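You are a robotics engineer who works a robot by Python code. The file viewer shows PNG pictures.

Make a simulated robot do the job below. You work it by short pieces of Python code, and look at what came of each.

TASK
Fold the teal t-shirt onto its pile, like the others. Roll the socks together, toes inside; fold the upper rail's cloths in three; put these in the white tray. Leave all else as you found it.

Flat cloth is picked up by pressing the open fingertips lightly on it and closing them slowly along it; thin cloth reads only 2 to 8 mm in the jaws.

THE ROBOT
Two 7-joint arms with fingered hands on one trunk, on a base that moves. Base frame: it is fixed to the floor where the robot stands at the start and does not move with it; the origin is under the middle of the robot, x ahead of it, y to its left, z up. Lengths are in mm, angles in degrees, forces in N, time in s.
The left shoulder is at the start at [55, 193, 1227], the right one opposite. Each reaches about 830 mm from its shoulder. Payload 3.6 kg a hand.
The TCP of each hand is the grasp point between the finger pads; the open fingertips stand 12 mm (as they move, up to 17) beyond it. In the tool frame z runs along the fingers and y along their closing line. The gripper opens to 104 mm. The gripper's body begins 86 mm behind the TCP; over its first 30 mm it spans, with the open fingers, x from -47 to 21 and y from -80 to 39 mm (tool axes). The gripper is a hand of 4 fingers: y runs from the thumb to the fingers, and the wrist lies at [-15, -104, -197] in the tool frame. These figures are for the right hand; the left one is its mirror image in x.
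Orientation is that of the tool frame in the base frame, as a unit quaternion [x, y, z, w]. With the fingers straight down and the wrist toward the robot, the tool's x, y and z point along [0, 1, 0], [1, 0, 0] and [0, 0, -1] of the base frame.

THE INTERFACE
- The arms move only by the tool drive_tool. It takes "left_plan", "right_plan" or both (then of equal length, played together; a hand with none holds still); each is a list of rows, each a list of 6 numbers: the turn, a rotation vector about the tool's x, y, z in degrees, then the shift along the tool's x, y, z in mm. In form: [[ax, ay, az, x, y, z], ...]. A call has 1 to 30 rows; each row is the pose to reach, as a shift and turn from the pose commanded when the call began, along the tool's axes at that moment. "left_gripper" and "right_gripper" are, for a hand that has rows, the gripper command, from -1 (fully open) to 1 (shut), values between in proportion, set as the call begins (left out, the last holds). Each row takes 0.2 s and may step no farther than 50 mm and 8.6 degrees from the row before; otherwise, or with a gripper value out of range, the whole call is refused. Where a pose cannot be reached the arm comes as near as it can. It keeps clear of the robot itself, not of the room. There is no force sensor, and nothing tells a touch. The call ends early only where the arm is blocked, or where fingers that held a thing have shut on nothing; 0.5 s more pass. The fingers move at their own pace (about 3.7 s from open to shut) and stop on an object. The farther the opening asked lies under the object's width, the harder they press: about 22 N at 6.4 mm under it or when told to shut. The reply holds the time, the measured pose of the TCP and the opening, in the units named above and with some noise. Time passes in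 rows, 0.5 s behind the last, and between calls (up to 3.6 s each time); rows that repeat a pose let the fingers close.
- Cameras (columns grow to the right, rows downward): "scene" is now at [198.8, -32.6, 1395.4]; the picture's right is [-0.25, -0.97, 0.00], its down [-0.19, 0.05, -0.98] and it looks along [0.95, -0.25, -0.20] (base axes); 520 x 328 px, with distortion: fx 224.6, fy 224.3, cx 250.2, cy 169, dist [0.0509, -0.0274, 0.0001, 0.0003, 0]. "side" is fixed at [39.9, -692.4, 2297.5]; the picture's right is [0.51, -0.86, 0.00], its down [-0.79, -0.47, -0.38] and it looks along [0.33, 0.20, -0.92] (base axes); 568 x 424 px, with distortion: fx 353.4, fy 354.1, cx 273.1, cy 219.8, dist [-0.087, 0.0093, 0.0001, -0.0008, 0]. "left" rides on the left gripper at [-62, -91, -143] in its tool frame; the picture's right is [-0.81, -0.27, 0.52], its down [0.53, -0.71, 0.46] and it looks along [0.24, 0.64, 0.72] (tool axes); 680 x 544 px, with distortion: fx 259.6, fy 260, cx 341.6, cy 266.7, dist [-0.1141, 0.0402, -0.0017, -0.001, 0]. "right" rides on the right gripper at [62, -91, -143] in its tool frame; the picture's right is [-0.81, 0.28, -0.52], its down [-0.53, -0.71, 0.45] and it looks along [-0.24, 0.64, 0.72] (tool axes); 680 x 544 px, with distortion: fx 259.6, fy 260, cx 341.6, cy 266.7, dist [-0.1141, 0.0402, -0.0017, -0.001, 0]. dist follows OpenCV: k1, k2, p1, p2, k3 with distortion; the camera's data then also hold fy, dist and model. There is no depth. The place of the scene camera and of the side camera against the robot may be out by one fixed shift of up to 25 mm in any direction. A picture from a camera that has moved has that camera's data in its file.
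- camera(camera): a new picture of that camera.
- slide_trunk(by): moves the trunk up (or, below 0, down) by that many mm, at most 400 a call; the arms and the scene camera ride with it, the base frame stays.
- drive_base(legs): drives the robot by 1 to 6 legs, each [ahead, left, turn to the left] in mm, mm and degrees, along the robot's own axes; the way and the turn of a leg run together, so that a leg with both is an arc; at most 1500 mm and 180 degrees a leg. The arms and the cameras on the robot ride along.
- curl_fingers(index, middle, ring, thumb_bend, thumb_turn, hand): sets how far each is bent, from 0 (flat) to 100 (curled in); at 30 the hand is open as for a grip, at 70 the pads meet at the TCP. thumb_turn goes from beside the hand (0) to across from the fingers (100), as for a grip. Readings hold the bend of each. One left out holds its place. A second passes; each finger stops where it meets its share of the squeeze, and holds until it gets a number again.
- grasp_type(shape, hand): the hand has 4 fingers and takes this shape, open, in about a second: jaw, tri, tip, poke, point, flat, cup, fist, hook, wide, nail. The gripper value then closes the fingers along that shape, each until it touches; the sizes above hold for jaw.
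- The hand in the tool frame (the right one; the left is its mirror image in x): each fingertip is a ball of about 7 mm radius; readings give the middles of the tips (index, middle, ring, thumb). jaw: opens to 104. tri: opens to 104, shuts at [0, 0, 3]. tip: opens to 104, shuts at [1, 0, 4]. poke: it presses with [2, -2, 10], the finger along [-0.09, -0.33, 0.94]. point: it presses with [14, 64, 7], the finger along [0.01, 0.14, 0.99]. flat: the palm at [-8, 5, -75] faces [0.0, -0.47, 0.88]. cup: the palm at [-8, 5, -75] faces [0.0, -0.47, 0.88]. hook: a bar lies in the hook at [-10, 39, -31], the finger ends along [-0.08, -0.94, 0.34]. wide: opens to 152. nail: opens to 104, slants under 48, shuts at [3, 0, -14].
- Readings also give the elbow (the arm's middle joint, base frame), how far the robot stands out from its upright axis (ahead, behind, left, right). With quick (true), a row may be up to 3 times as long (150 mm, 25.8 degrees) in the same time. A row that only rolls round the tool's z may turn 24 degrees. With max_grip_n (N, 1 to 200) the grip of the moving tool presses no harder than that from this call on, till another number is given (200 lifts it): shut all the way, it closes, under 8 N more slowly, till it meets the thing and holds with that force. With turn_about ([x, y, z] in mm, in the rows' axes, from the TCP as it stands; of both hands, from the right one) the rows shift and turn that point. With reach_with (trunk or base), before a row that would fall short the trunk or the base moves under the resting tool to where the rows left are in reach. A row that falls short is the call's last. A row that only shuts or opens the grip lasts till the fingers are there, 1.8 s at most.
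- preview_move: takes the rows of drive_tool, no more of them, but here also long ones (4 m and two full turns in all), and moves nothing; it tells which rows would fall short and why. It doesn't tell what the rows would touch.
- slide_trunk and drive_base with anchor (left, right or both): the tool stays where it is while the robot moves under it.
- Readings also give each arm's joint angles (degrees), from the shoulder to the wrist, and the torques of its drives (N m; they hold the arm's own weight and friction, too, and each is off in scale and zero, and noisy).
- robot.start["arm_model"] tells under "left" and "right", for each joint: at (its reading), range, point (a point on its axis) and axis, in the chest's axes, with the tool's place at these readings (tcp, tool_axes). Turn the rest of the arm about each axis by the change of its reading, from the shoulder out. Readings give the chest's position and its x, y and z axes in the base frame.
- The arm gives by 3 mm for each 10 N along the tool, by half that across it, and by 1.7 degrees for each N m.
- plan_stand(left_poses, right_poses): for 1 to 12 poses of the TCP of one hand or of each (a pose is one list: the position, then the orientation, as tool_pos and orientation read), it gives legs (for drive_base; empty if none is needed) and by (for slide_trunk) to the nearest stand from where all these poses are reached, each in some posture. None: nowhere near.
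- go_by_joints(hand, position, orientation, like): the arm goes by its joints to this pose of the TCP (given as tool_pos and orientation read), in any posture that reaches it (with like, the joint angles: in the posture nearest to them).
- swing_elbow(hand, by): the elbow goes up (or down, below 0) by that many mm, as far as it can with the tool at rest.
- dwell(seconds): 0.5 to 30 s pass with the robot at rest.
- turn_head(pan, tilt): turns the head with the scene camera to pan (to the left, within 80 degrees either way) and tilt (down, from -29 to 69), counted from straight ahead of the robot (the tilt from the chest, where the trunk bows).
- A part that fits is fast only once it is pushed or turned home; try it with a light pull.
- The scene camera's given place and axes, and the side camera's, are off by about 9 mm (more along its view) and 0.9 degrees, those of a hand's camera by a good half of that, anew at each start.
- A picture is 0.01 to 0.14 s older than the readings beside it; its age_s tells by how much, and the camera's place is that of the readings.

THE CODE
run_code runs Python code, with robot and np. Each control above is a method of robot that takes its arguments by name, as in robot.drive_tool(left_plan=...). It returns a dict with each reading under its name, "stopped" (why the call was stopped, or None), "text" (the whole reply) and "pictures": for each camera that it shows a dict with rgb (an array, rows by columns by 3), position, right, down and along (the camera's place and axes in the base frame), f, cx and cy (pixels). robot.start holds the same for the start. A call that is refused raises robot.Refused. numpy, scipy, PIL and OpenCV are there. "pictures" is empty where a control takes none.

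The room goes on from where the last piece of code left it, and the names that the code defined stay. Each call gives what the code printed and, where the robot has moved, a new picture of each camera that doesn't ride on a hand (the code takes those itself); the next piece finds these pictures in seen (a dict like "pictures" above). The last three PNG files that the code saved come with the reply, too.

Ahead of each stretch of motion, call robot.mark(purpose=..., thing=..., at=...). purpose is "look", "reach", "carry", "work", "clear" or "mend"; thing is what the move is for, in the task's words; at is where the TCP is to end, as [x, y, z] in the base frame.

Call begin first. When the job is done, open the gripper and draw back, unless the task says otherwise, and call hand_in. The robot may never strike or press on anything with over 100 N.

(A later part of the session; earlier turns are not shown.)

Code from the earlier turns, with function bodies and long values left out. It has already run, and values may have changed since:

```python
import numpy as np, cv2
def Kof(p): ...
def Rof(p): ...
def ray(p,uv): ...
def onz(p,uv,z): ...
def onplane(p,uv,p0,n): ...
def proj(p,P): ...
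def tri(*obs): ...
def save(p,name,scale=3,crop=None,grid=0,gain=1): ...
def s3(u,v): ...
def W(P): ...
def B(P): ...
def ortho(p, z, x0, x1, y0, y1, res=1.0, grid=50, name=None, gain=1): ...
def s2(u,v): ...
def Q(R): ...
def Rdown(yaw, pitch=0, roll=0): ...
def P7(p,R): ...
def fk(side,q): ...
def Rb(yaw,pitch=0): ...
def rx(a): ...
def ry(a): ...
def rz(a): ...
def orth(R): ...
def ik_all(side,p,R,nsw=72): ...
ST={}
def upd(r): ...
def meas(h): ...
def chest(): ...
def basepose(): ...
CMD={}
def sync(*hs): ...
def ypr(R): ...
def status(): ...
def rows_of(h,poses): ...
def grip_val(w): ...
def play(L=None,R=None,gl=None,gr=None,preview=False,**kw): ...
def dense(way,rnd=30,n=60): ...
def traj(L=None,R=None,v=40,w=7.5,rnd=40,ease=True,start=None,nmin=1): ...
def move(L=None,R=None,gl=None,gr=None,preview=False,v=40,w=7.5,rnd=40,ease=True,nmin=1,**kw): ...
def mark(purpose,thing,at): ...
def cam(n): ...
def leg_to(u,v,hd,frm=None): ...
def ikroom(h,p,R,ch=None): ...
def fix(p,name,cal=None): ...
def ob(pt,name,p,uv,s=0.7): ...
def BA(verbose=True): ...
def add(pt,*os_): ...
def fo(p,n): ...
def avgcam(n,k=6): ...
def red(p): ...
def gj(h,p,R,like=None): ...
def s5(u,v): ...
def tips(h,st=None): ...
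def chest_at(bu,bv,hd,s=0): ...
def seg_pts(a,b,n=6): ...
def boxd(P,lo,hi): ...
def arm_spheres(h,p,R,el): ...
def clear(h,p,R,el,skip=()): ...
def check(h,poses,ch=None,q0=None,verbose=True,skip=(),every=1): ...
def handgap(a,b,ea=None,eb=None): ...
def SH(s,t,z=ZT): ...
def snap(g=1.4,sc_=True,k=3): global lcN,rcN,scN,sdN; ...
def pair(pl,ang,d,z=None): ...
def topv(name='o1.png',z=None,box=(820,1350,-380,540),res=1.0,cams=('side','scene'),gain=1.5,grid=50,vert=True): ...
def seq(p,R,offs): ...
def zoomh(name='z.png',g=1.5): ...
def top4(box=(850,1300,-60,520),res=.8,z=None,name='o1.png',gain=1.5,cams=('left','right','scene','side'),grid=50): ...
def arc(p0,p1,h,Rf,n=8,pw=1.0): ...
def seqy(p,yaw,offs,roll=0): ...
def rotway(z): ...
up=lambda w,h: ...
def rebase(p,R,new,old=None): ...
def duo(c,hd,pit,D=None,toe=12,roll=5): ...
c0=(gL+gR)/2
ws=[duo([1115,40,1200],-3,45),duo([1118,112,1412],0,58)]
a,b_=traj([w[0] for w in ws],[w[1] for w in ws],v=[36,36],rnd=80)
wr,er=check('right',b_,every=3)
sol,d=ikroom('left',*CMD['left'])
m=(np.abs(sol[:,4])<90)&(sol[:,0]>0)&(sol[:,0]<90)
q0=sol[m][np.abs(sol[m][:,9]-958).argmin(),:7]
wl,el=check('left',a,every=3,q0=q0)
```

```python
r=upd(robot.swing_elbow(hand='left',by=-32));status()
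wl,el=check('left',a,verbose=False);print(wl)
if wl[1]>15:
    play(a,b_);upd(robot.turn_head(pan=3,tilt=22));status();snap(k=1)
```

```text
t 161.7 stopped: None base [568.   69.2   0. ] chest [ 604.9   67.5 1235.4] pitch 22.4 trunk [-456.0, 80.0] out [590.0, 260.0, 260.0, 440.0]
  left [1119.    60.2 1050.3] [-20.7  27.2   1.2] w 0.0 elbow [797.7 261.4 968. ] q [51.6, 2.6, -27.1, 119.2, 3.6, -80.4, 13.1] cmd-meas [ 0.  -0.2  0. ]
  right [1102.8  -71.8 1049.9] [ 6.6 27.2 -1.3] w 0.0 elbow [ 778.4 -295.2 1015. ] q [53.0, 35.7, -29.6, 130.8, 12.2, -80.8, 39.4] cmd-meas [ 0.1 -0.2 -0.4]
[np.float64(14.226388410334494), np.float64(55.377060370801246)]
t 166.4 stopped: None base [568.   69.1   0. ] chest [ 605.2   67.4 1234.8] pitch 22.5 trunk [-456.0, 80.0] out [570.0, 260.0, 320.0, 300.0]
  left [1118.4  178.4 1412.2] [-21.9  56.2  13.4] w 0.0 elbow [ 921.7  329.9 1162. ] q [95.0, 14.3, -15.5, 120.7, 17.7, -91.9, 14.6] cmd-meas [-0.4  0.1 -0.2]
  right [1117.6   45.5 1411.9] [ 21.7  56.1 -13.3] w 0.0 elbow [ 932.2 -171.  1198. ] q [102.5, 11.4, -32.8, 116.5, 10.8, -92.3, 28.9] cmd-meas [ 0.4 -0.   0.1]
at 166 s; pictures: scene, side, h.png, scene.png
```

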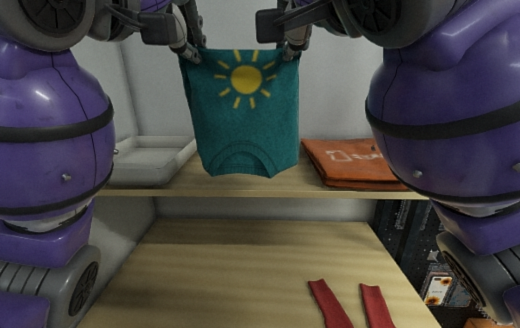

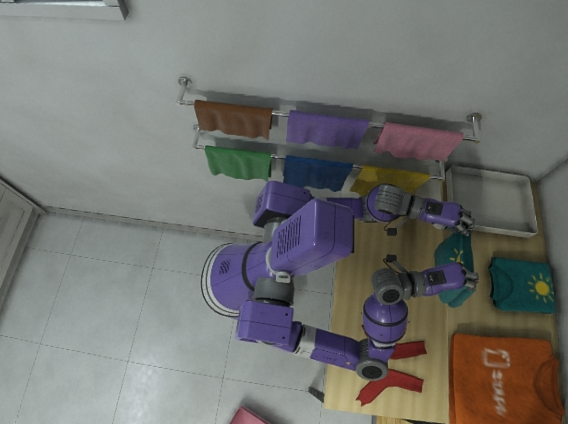

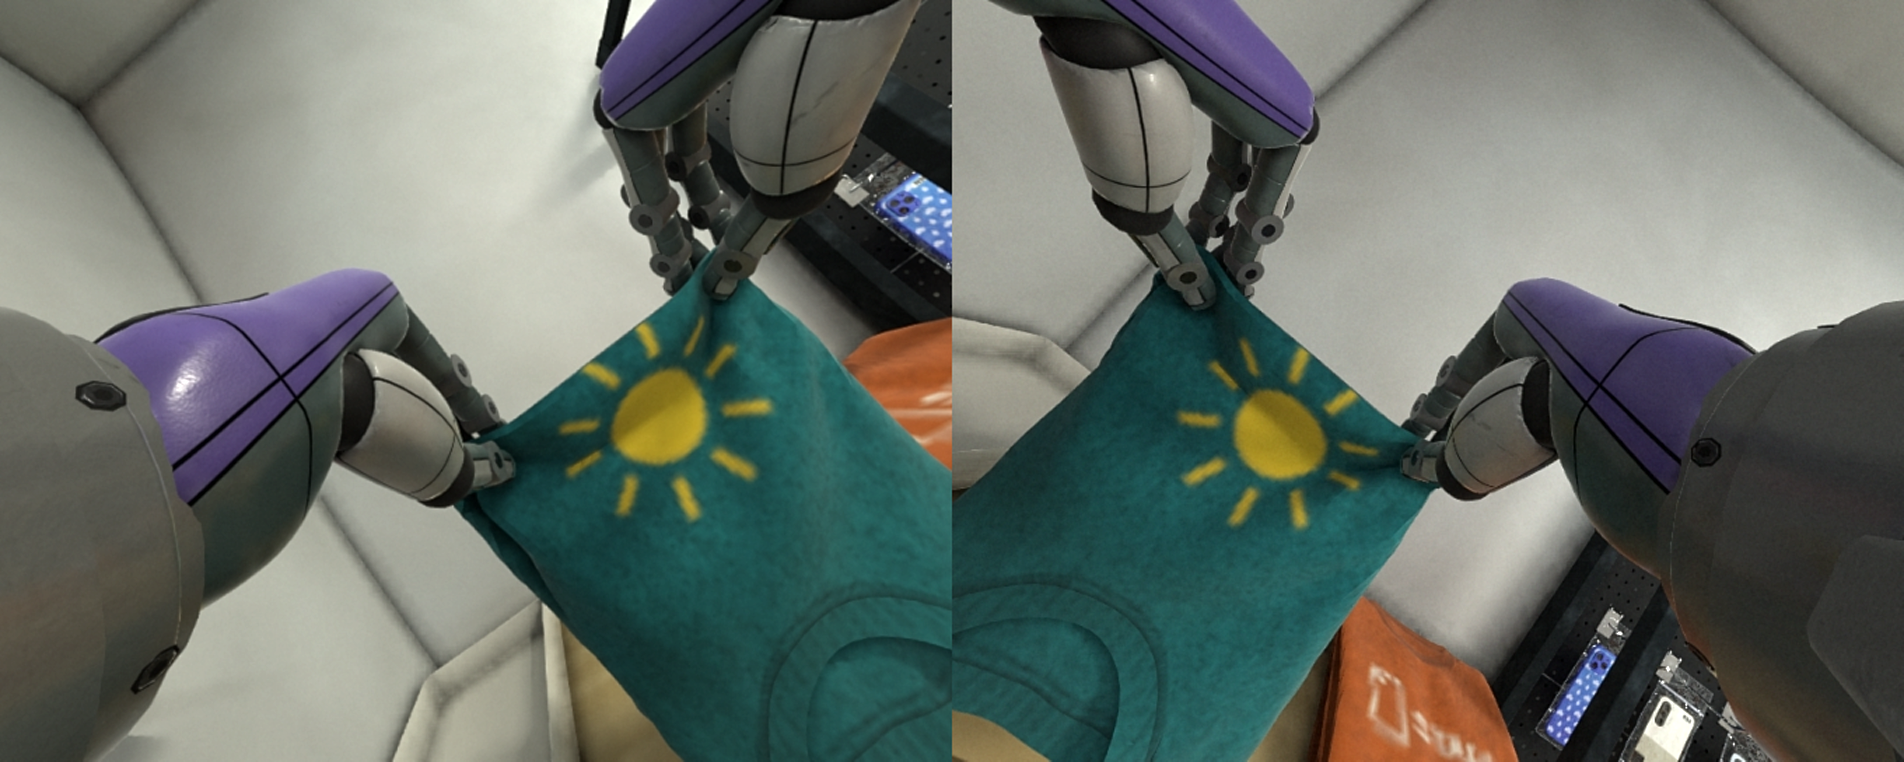

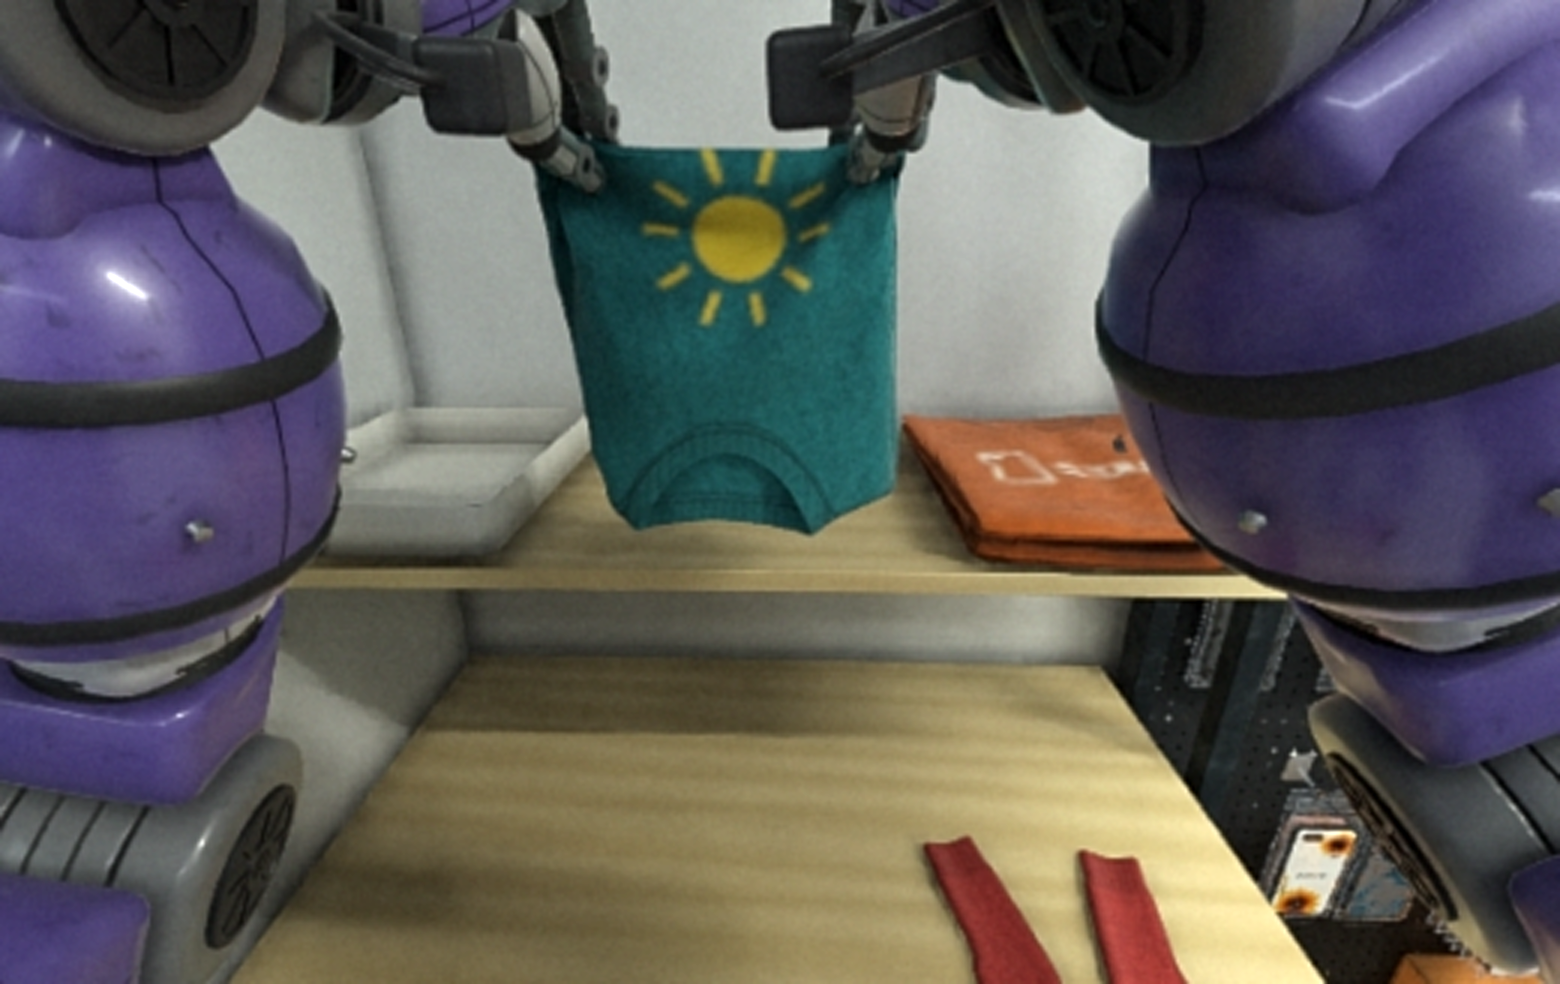

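```python
save(sdN,'a.png',8,(420,215,520,320),grid=10)
for nm,uv in(('tipL',(639,529)),('tipR',(815,534)),('cornR',(893,490)),('cornL',(608,497)),('top',(738,149)),('topL',(537,172)),('topR',(900,152))):
    print(nm,[W(onplane(fix(scN,'scene'),s3(*uv),B([u,0,0]),B([1,0,0]))).round().tolist() for u in(1100,1120,1140)])
X_,e=tri((fix(scN,'scene'),s3(738,239)),(fix(lcN,'left'),(660/1.4,417/1.4)),(fix(rcN,'right'),((1280-952)/1.4,434/1.4)));print('sun',W(X_),e)
X_,e=tri((fix(scN,'scene'),s3(722,455)),(fix(lcN,'left'),(880/1.4,640/1.4)),(fix(rcN,'right'),((1060-952)/1.4,622/1.4)));print('neck',W(X_),e)
t0=ST['time_s']
mark('carry','teal t-shirt',[1300,180,1410])
r=upd(robot.drive_base(legs=[leg_to(660,69,0)]));sync();status();print('dt',ST['time_s']-t0)
```

```text
tipL [[1100.0, 166.0, 1210.0], [1120.0, 171.0, 1201.0], [1140.0, 176.0, 1192.0]]
tipR [[1100.0, 64.0, 1207.0], [1120.0, 63.0, 1198.0], [1140.0, 62.0, 1189.0]]
cornR [[1100.0, 21.0, 1235.0], [1120.0, 18.0, 1227.0], [1140.0, 15.0, 1219.0]]
cornL [[1100.0, 182.0, 1230.0], [1120.0, 188.0, 1222.0], [1140.0, 194.0, 1214.0]]
top [[1100.0, 104.0, 1403.0], [1120.0, 105.0, 1405.0], [1140.0, 106.0, 1407.0]]
topL [[1100.0, 199.0, 1395.0], [1120.0, 206.0, 1396.0], [1140.0, 213.0, 1398.0]]
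topR [[1100.0, 30.0, 1400.0], [1120.0, 27.0, 1402.0], [1140.0, 24.0, 1403.0]]
sun [1128.4  105.4 1367.1] [3.  1.5 2.8]
neck [1095.1  113.3 1265.4] [8.6 8.9 7.9]
t 167.9 stopped: None base [663.3  67.4   0.1] chest [ 699.5   67.5 1234.8] pitch 22.5 trunk [-456.0, 80.0] out [570.0, 260.0, 320.0, 300.0]
  left [1212.8  178.6 1411.7] [-21.7  55.9  13.2] w 0.0 elbow [1015.8  329.5 1163. ] q [95.1, 14.3, -15.5, 120.6, 17.8, -92.1, 14.6] cmd-meas [0. 0. 0.]
  right [1212.1   45.7 1411.5] [ 21.7  56.1 -13.4] w 0.0 elbow [1025.5 -171.  1198. ] q [102.5, 11.4, -32.8, 116.5, 10.8, -92.4, 28.9] cmd-meas [0. 0. 0.]
dt 1.5
at 168 s; pictures: scene, side, a.png
```

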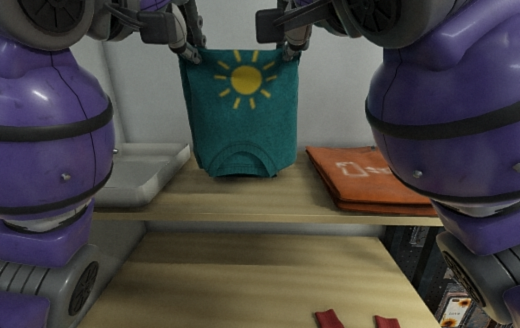

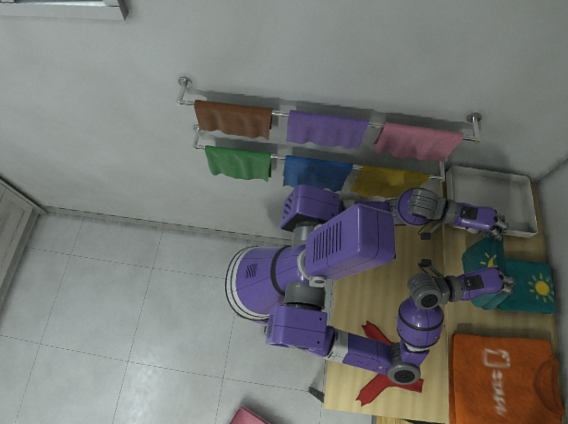

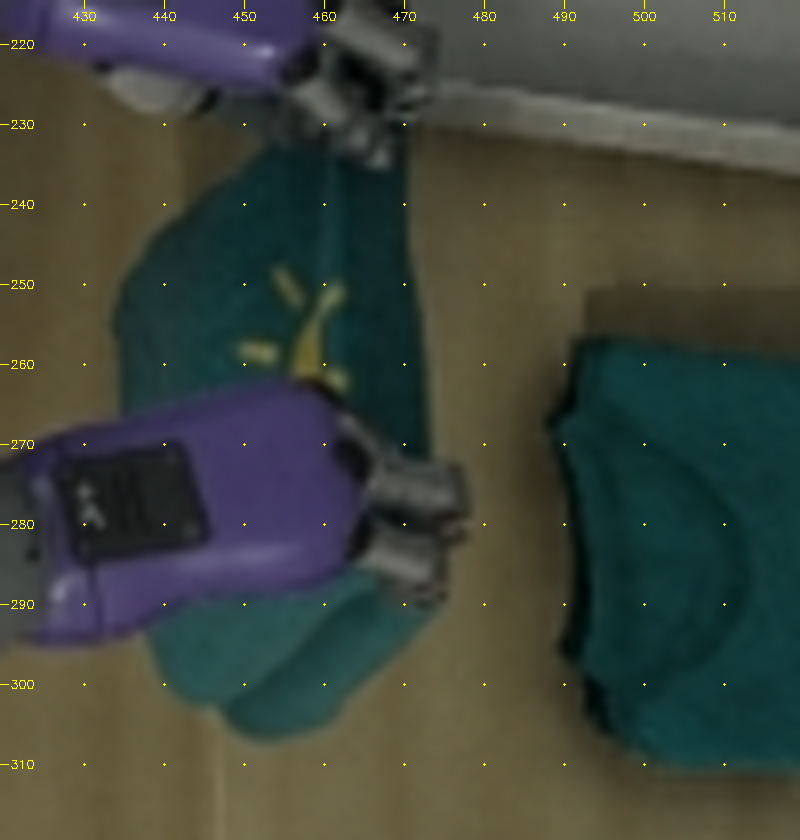

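```python
t0=ST['time_s']
r=upd(robot.drive_base(legs=[leg_to(732,72,0)]));sync();status();print('dt',ST['time_s']-t0)
def layway(pe=28,ue=1523):
    return [duo([1318,119,1385],0,52),duo([1345,119,1362],0,50),duo([1428,119,1292],0,40),duo([1500,119,1225],0,pe+2),duo([ue,119,1204],0,pe)]
ws=layway();a,b_=traj([w[0] for w in ws],[w[1] for w in ws],v=[20,16,18,18,12],rnd=20)
wl,el=check('left',a,every=3);wr,er=check('right',b_,every=3);print(len(a),wl,wr,min(handgap(x,y,e1,e2) for x,y,e1,e2 in zip(a,b_,el,er)))
snap(k=1)
```

```text
t 172.8 stopped: None base [729.4  70.7  -0.2] chest [ 766.3   71.4 1234.9] pitch 22.4 trunk [-456.0, 80.0] out [570.0, 260.0, 320.0, 300.0]
  left [1279.5  181.5 1412.6] [-21.8  56.1  13.2] w 0.0 elbow [1084.6  333.3 1163. ] q [95.1, 14.3, -15.5, 120.6, 17.8, -92.1, 14.6] cmd-meas [0. 0. 0.]
  right [1278.6   48.4 1412.4] [ 21.7  56.2 -13.5] w 0.0 elbow [1093.8 -168.1 1198. ] q [102.5, 11.4, -32.8, 116.5, 10.8, -92.3, 28.9] cmd-meas [0. 0. 0.]
dt 4.900000000000006
l 0 [1287.  182. 1407.] [-21.  55.  12.] d 355 q [ 95.  14. -15. 119.  18. -92.  14.] el [1084.  332. 1161.] m 23 clr 55 shelf 5
l 3 [1331.  185. 1374.] [-19.  50.   9.] d 387 q [ 93.  14. -16. 111.  19. -87.  13.] el [1081.  334. 1152.] m 28 clr 54 low 5
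l 6 [1370.  186. 1341.] [-17.  46.   8.] d 417 q [ 91.  14. -17. 104.  19. -82.  12.] el [1079.  330. 1142.] m 33 clr 51 tray 7
l 9 [1410.  186. 1307.] [-16.  41.   6.] d 453 q [ 91.  13. -18.  94.  20. -78.  10.] el [1081.  324. 1142.] m 36 clr 31 tray 7
l 12 [1450.  186. 1271.] [-15.  36.   4.] d 493 q [ 93.  11. -19.  81.  21. -73.   8.] el [1084.  316. 1150.] m 34 clr 16 tray 7
l 15 [1489.  186. 1235.] [-14.  31.   2.] d 536 q [ 97.   9. -20.  66.  23. -67.   4.] el [1091.  303. 1169.] m 32 clr 13 tray 7
l 18 [1519.  186. 1208.] [-14.  28.   1.] d 567 q [101.   7. -21.  51.  25. -60.   1.] el [1095.  289. 1191.] m 30 clr 18 tray 6
r 0 [1287.   49. 1407.] [ 21.  55. -13.] d 372 q [102.  12. -33. 115.  12. -91.  29.] el [1093. -169. 1197.] m 24 clr 51 orange 5
r 3 [1331.   52. 1374.] [19. 50. -9.] d 406 q [101.  12. -34. 107.  14. -86.  29.] el [1092. -168. 1188.] m 29 clr 51 orange 5
r 6 [1370.   52. 1341.] [17. 46. -8.] d 434 q [ 99.  12. -35.  99.  15. -81.  29.] el [1091. -168. 1179.] m 34 clr 52 orange 5
r 9 [1410.   52. 1307.] [16. 41. -6.] d 469 q [ 99.  10. -36.  89.  17. -75.  27.] el [1091. -161. 1177.] m 33 clr 43 orange 7
r 12 [1450.   52. 1271.] [15. 36. -4.] d 508 q [100.   8. -37.  76.  20. -69.  25.] el [1093. -149. 1183.] m 31 clr 29 orange 7
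r 15 [1489.   52. 1235.] [14. 31. -2.] d 549 q [103.   4. -37.  60.  23. -63.  20.] el [1096. -128. 1198.] m 27 clr 24 orange 7
r 18 [1519.   52. 1208.] [14. 28. -1.] d 580 q [107.  -0. -37.  43.  26. -55.  15.] el [1097. -104. 1219.] m 23 clr 28 orange 7
20 [np.float64(23.31191642409709), np.float64(11.973402123883957)] [np.float64(22.038296230946884), np.float64(23.29592663881499)] 30.242316714226178
at 175 s; pictures: scene, side, h.png, scene.png
```

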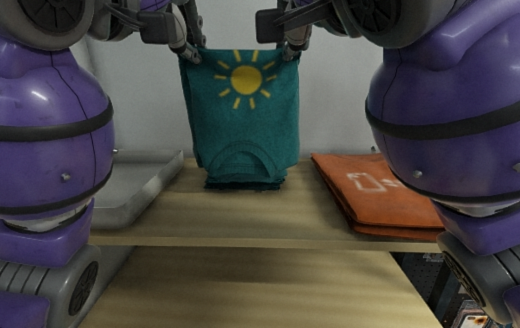

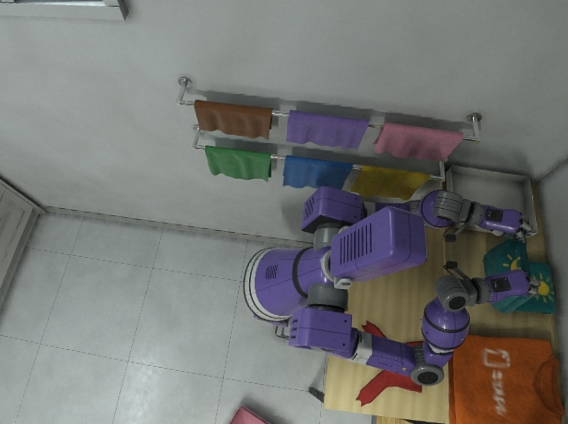

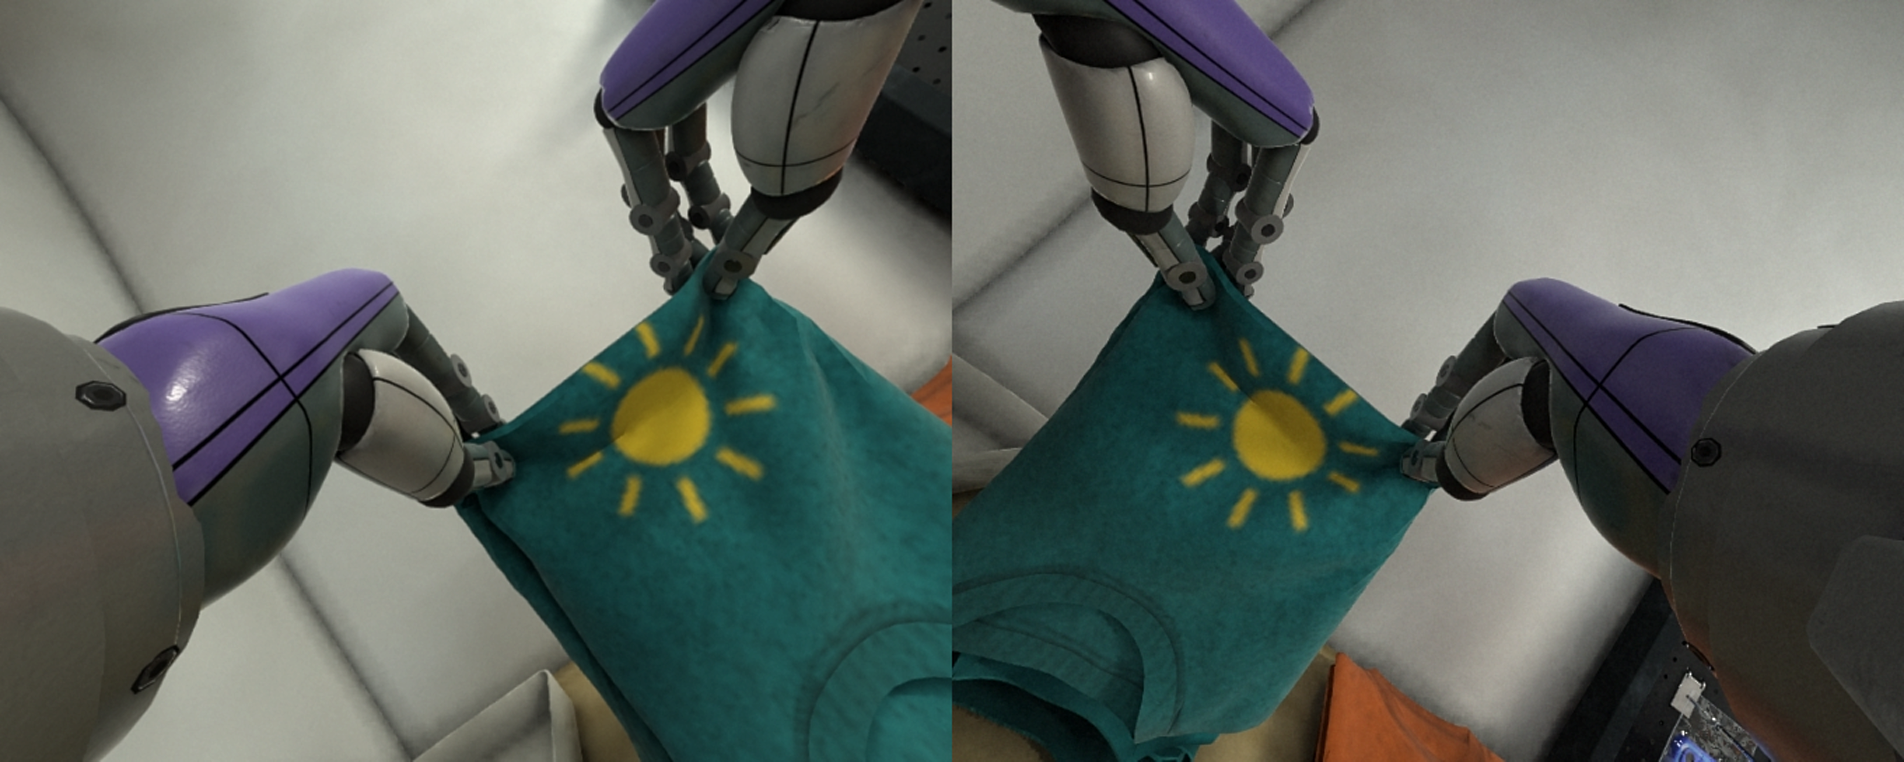

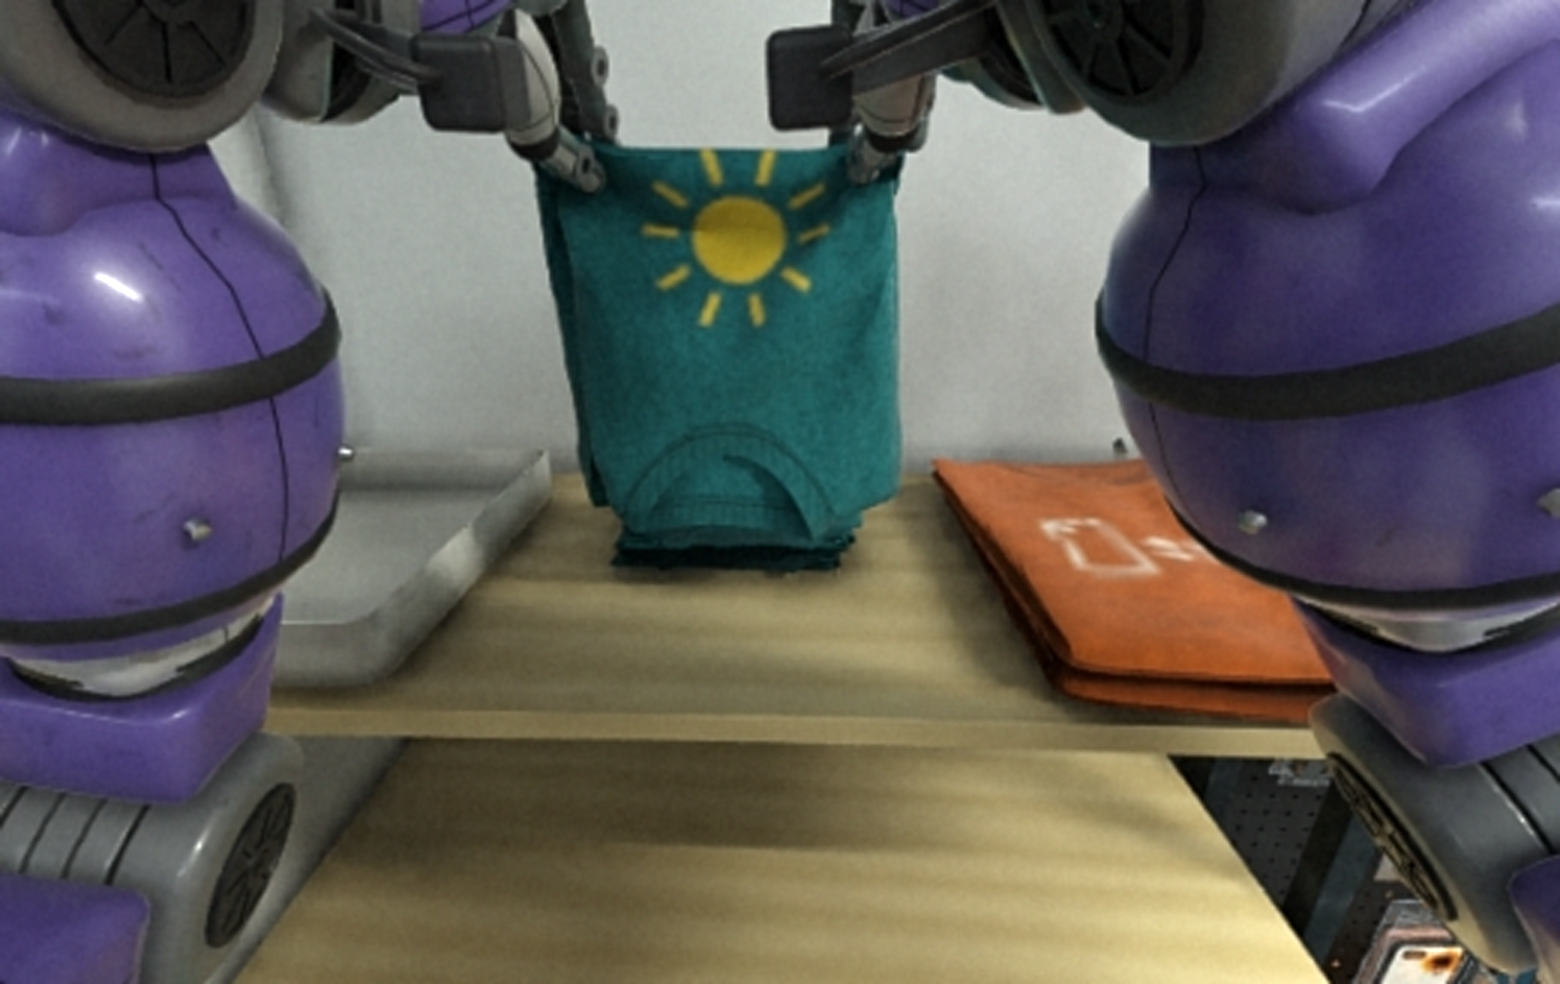

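```python
import os
status()
snap()
ws=layway()
print(len(a),len(b_))
for x,y in zip(a,b_): print(x[0].round(),ypr(x[1]).round(),y[0].round(),ypr(y[1]).round())
save(sdN,'side.png',scale=2,gain=1.3)
```

```text
t 172.8 stopped: None base [729.4  70.7  -0.2] chest [ 766.3   71.4 1234.9] pitch 22.4 trunk [-456.0, 80.0] out [570.0, 260.0, 320.0, 300.0]
  left [1279.5  181.5 1412.6] [-21.8  56.1  13.2] w 0.0 elbow [1084.6  333.3 1163. ] q [95.1, 14.3, -15.5, 120.6, 17.8, -92.1, 14.6] cmd-meas [0. 0. 0.]
  right [1278.6   48.4 1412.4] [ 21.7  56.2 -13.5] w 0.0 elbow [1093.8 -168.1 1198. ] q [102.5, 11.4, -32.8, 116.5, 10.8, -92.3, 28.9] cmd-meas [0. 0. 0.]
20 20
[1287.  182. 1407.] [-21.  55.  12.] [1287.   49. 1407.] [ 21.  55. -13.]
[1303.  184. 1396.] [-20.  53.  11.] [1303.   51. 1396.] [ 20.  53. -11.]
[1318.  185. 1384.] [-19.  50.  10.] [1318.   52. 1384.] [ 19.  50. -10.]
[1331.  185. 1374.] [-19.  50.   9.] [1331.   52. 1374.] [19. 50. -9.]
[1343.  185. 1364.] [-18.  49.   9.] [1343.   52. 1364.] [18. 49. -9.]
[1356.  186. 1353.] [-18.  47.   8.] [1356.   52. 1353.] [18. 47. -8.]
[1370.  186. 1341.] [-17.  46.   8.] [1370.   52. 1341.] [17. 46. -8.]
[1383.  186. 1330.] [-17.  44.   7.] [1383.   52. 1330.] [17. 44. -7.]
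[1397.  186. 1318.] [-16.  43.   6.] [1397.   52. 1318.] [16. 43. -6.]
[1410.  186. 1307.] [-16.  41.   6.] [1410.   52. 1307.] [16. 41. -6.]
[1424.  186. 1295.] [-16.  39.   5.] [1424.   52. 1295.] [16. 39. -5.]
[1437.  186. 1284.] [-15.  38.   4.] [1437.   52. 1284.] [15. 38. -4.]
[1450.  186. 1271.] [-15.  36.   4.] [1450.   52. 1271.] [15. 36. -4.]
[1463.  186. 1259.] [-15.  34.   3.] [1463.   52. 1259.] [15. 34. -3.]
[1476.  186. 1247.] [-14.  33.   3.] [1476.   52. 1247.] [14. 33. -3.]
[1489.  186. 1235.] [-14.  31.   2.] [1489.   52. 1235.] [14. 31. -2.]
[1501.  186. 1224.] [-14.  29.   2.] [1501.   52. 1224.] [14. 29. -2.]
[1510.  186. 1216.] [-14.  28.   2.] [1510.   52. 1216.] [14. 28. -2.]
[1519.  186. 1208.] [-14.  28.   1.] [1519.   52. 1208.] [14. 28. -1.]
[1523.  186. 1204.] [-14.  27.   1.] [1523.   52. 1204.] [14. 27. -1.]
at 176 s; pictures: h.png, scene.png, side.png
```

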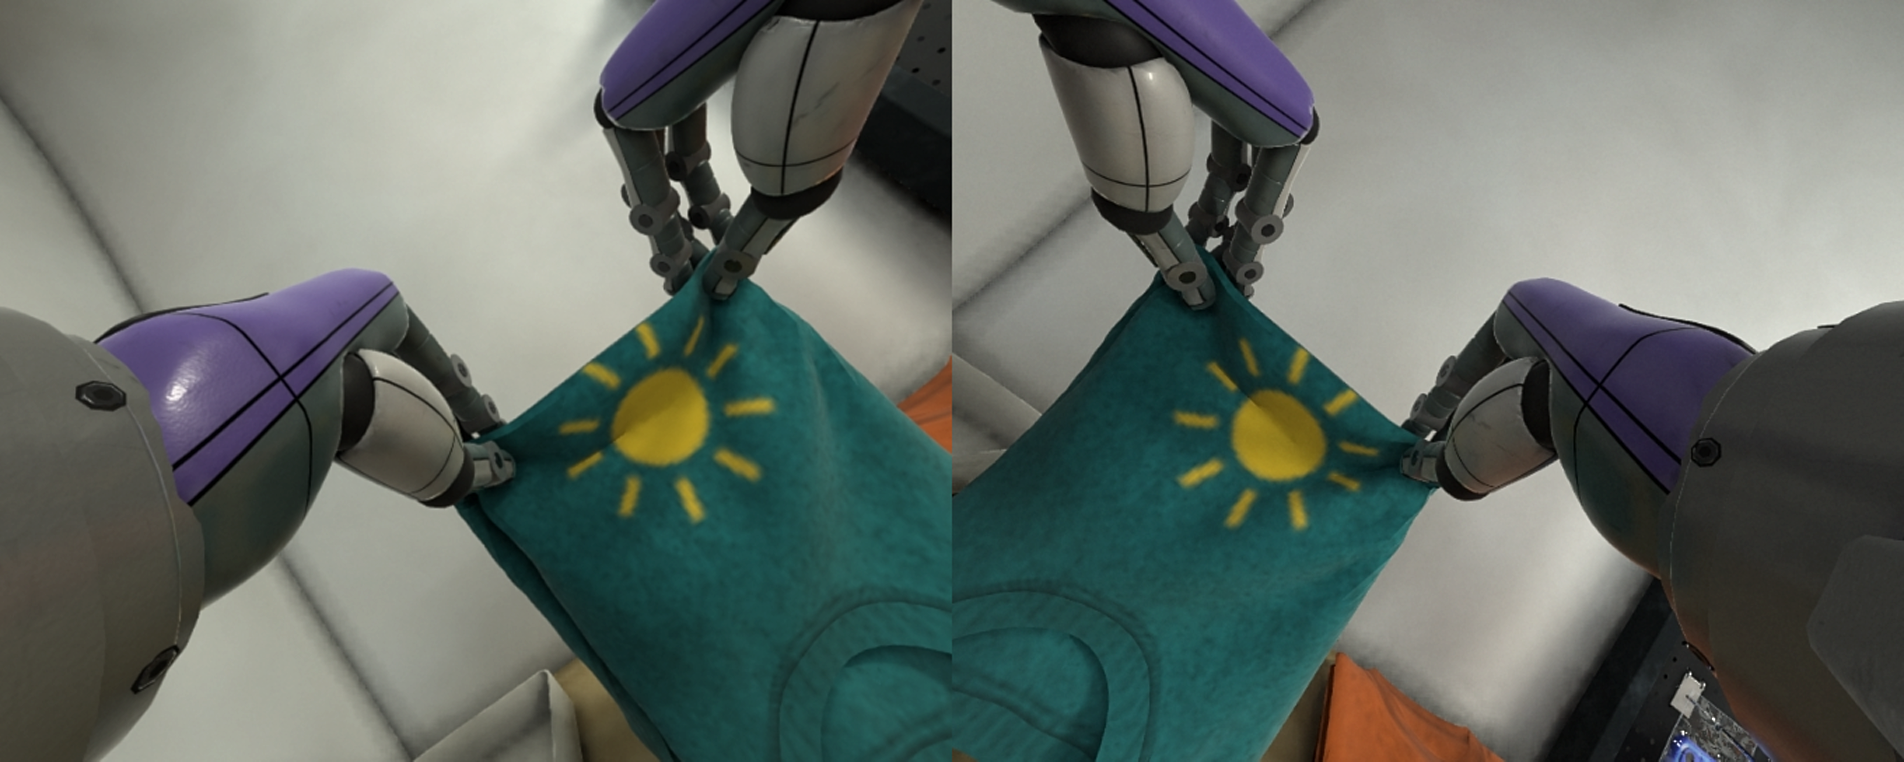

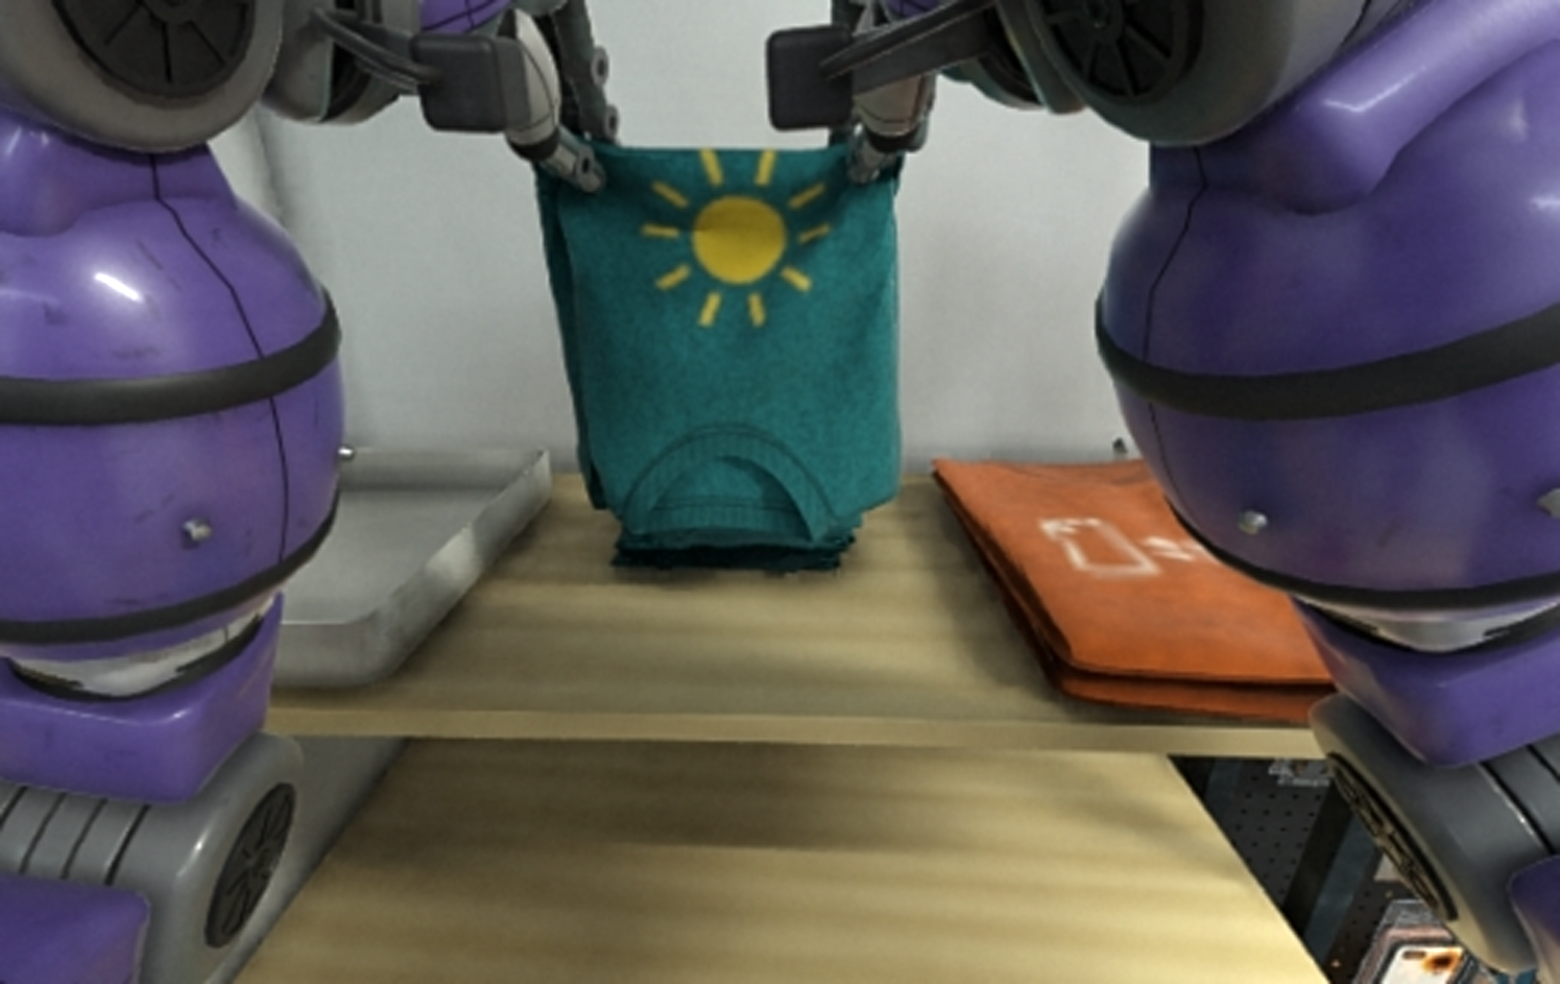

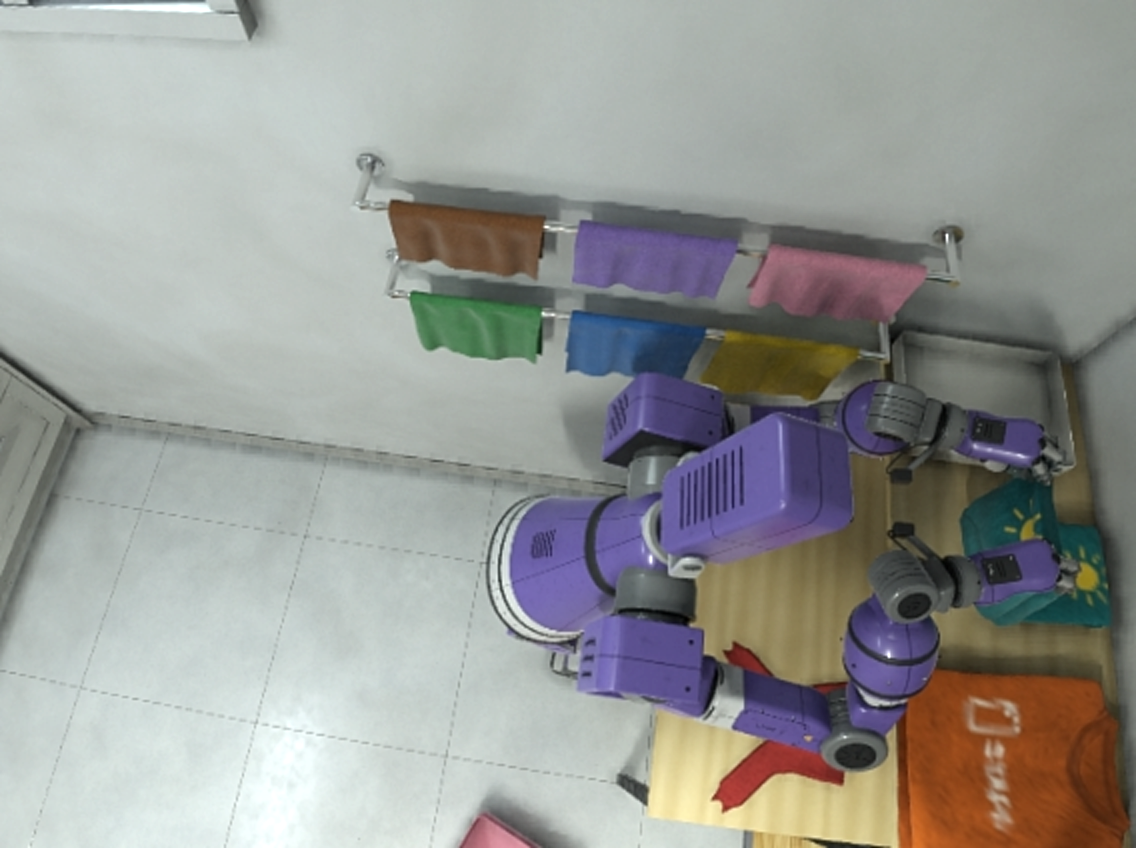

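```python
mark('carry','teal t-shirt',[1523,119,1204])
play(a[:11],b_[:11])
status()
for h in('left','right'): print(h,clear(h,*meas(h),W(ST[h+'_elbow'])))
snap()
save(sdN,'side.png',scale=4,crop=(400,150,568,360),gain=1.3)
```

```text
t 178.5 stopped: None base [729.7  70.7  -0.2] chest [ 767.5   71.6 1235.1] pitch 22.4 trunk [-456.0, 80.0] out [720.0, 260.0, 310.0, 320.0]
  left [1425.   185.1 1294.6] [-15.8  39.4   5. ] w 0.0 elbow [1082.9  318.8 1143. ] q [91.3, 11.9, -17.8, 89.8, 20.2, -76.0, 8.5] cmd-meas [-1.2  0.4  0.8]
  right [1424.8   52.6 1294.6] [15.6 39.3 -5.1] w 0.0 elbow [1093.1 -170.  1188. ] q [101.1, 12.4, -40.7, 85.2, 20.3, -72.2, 29.9] cmd-meas [-1.  -0.1  0.8]
left (np.float64(24.029728813069752), 'tray', 7)
right (np.float64(41.470194755781705), 'orange', 7)
at 179 s; pictures: scene, side, h.png, scene.png, side.png
```

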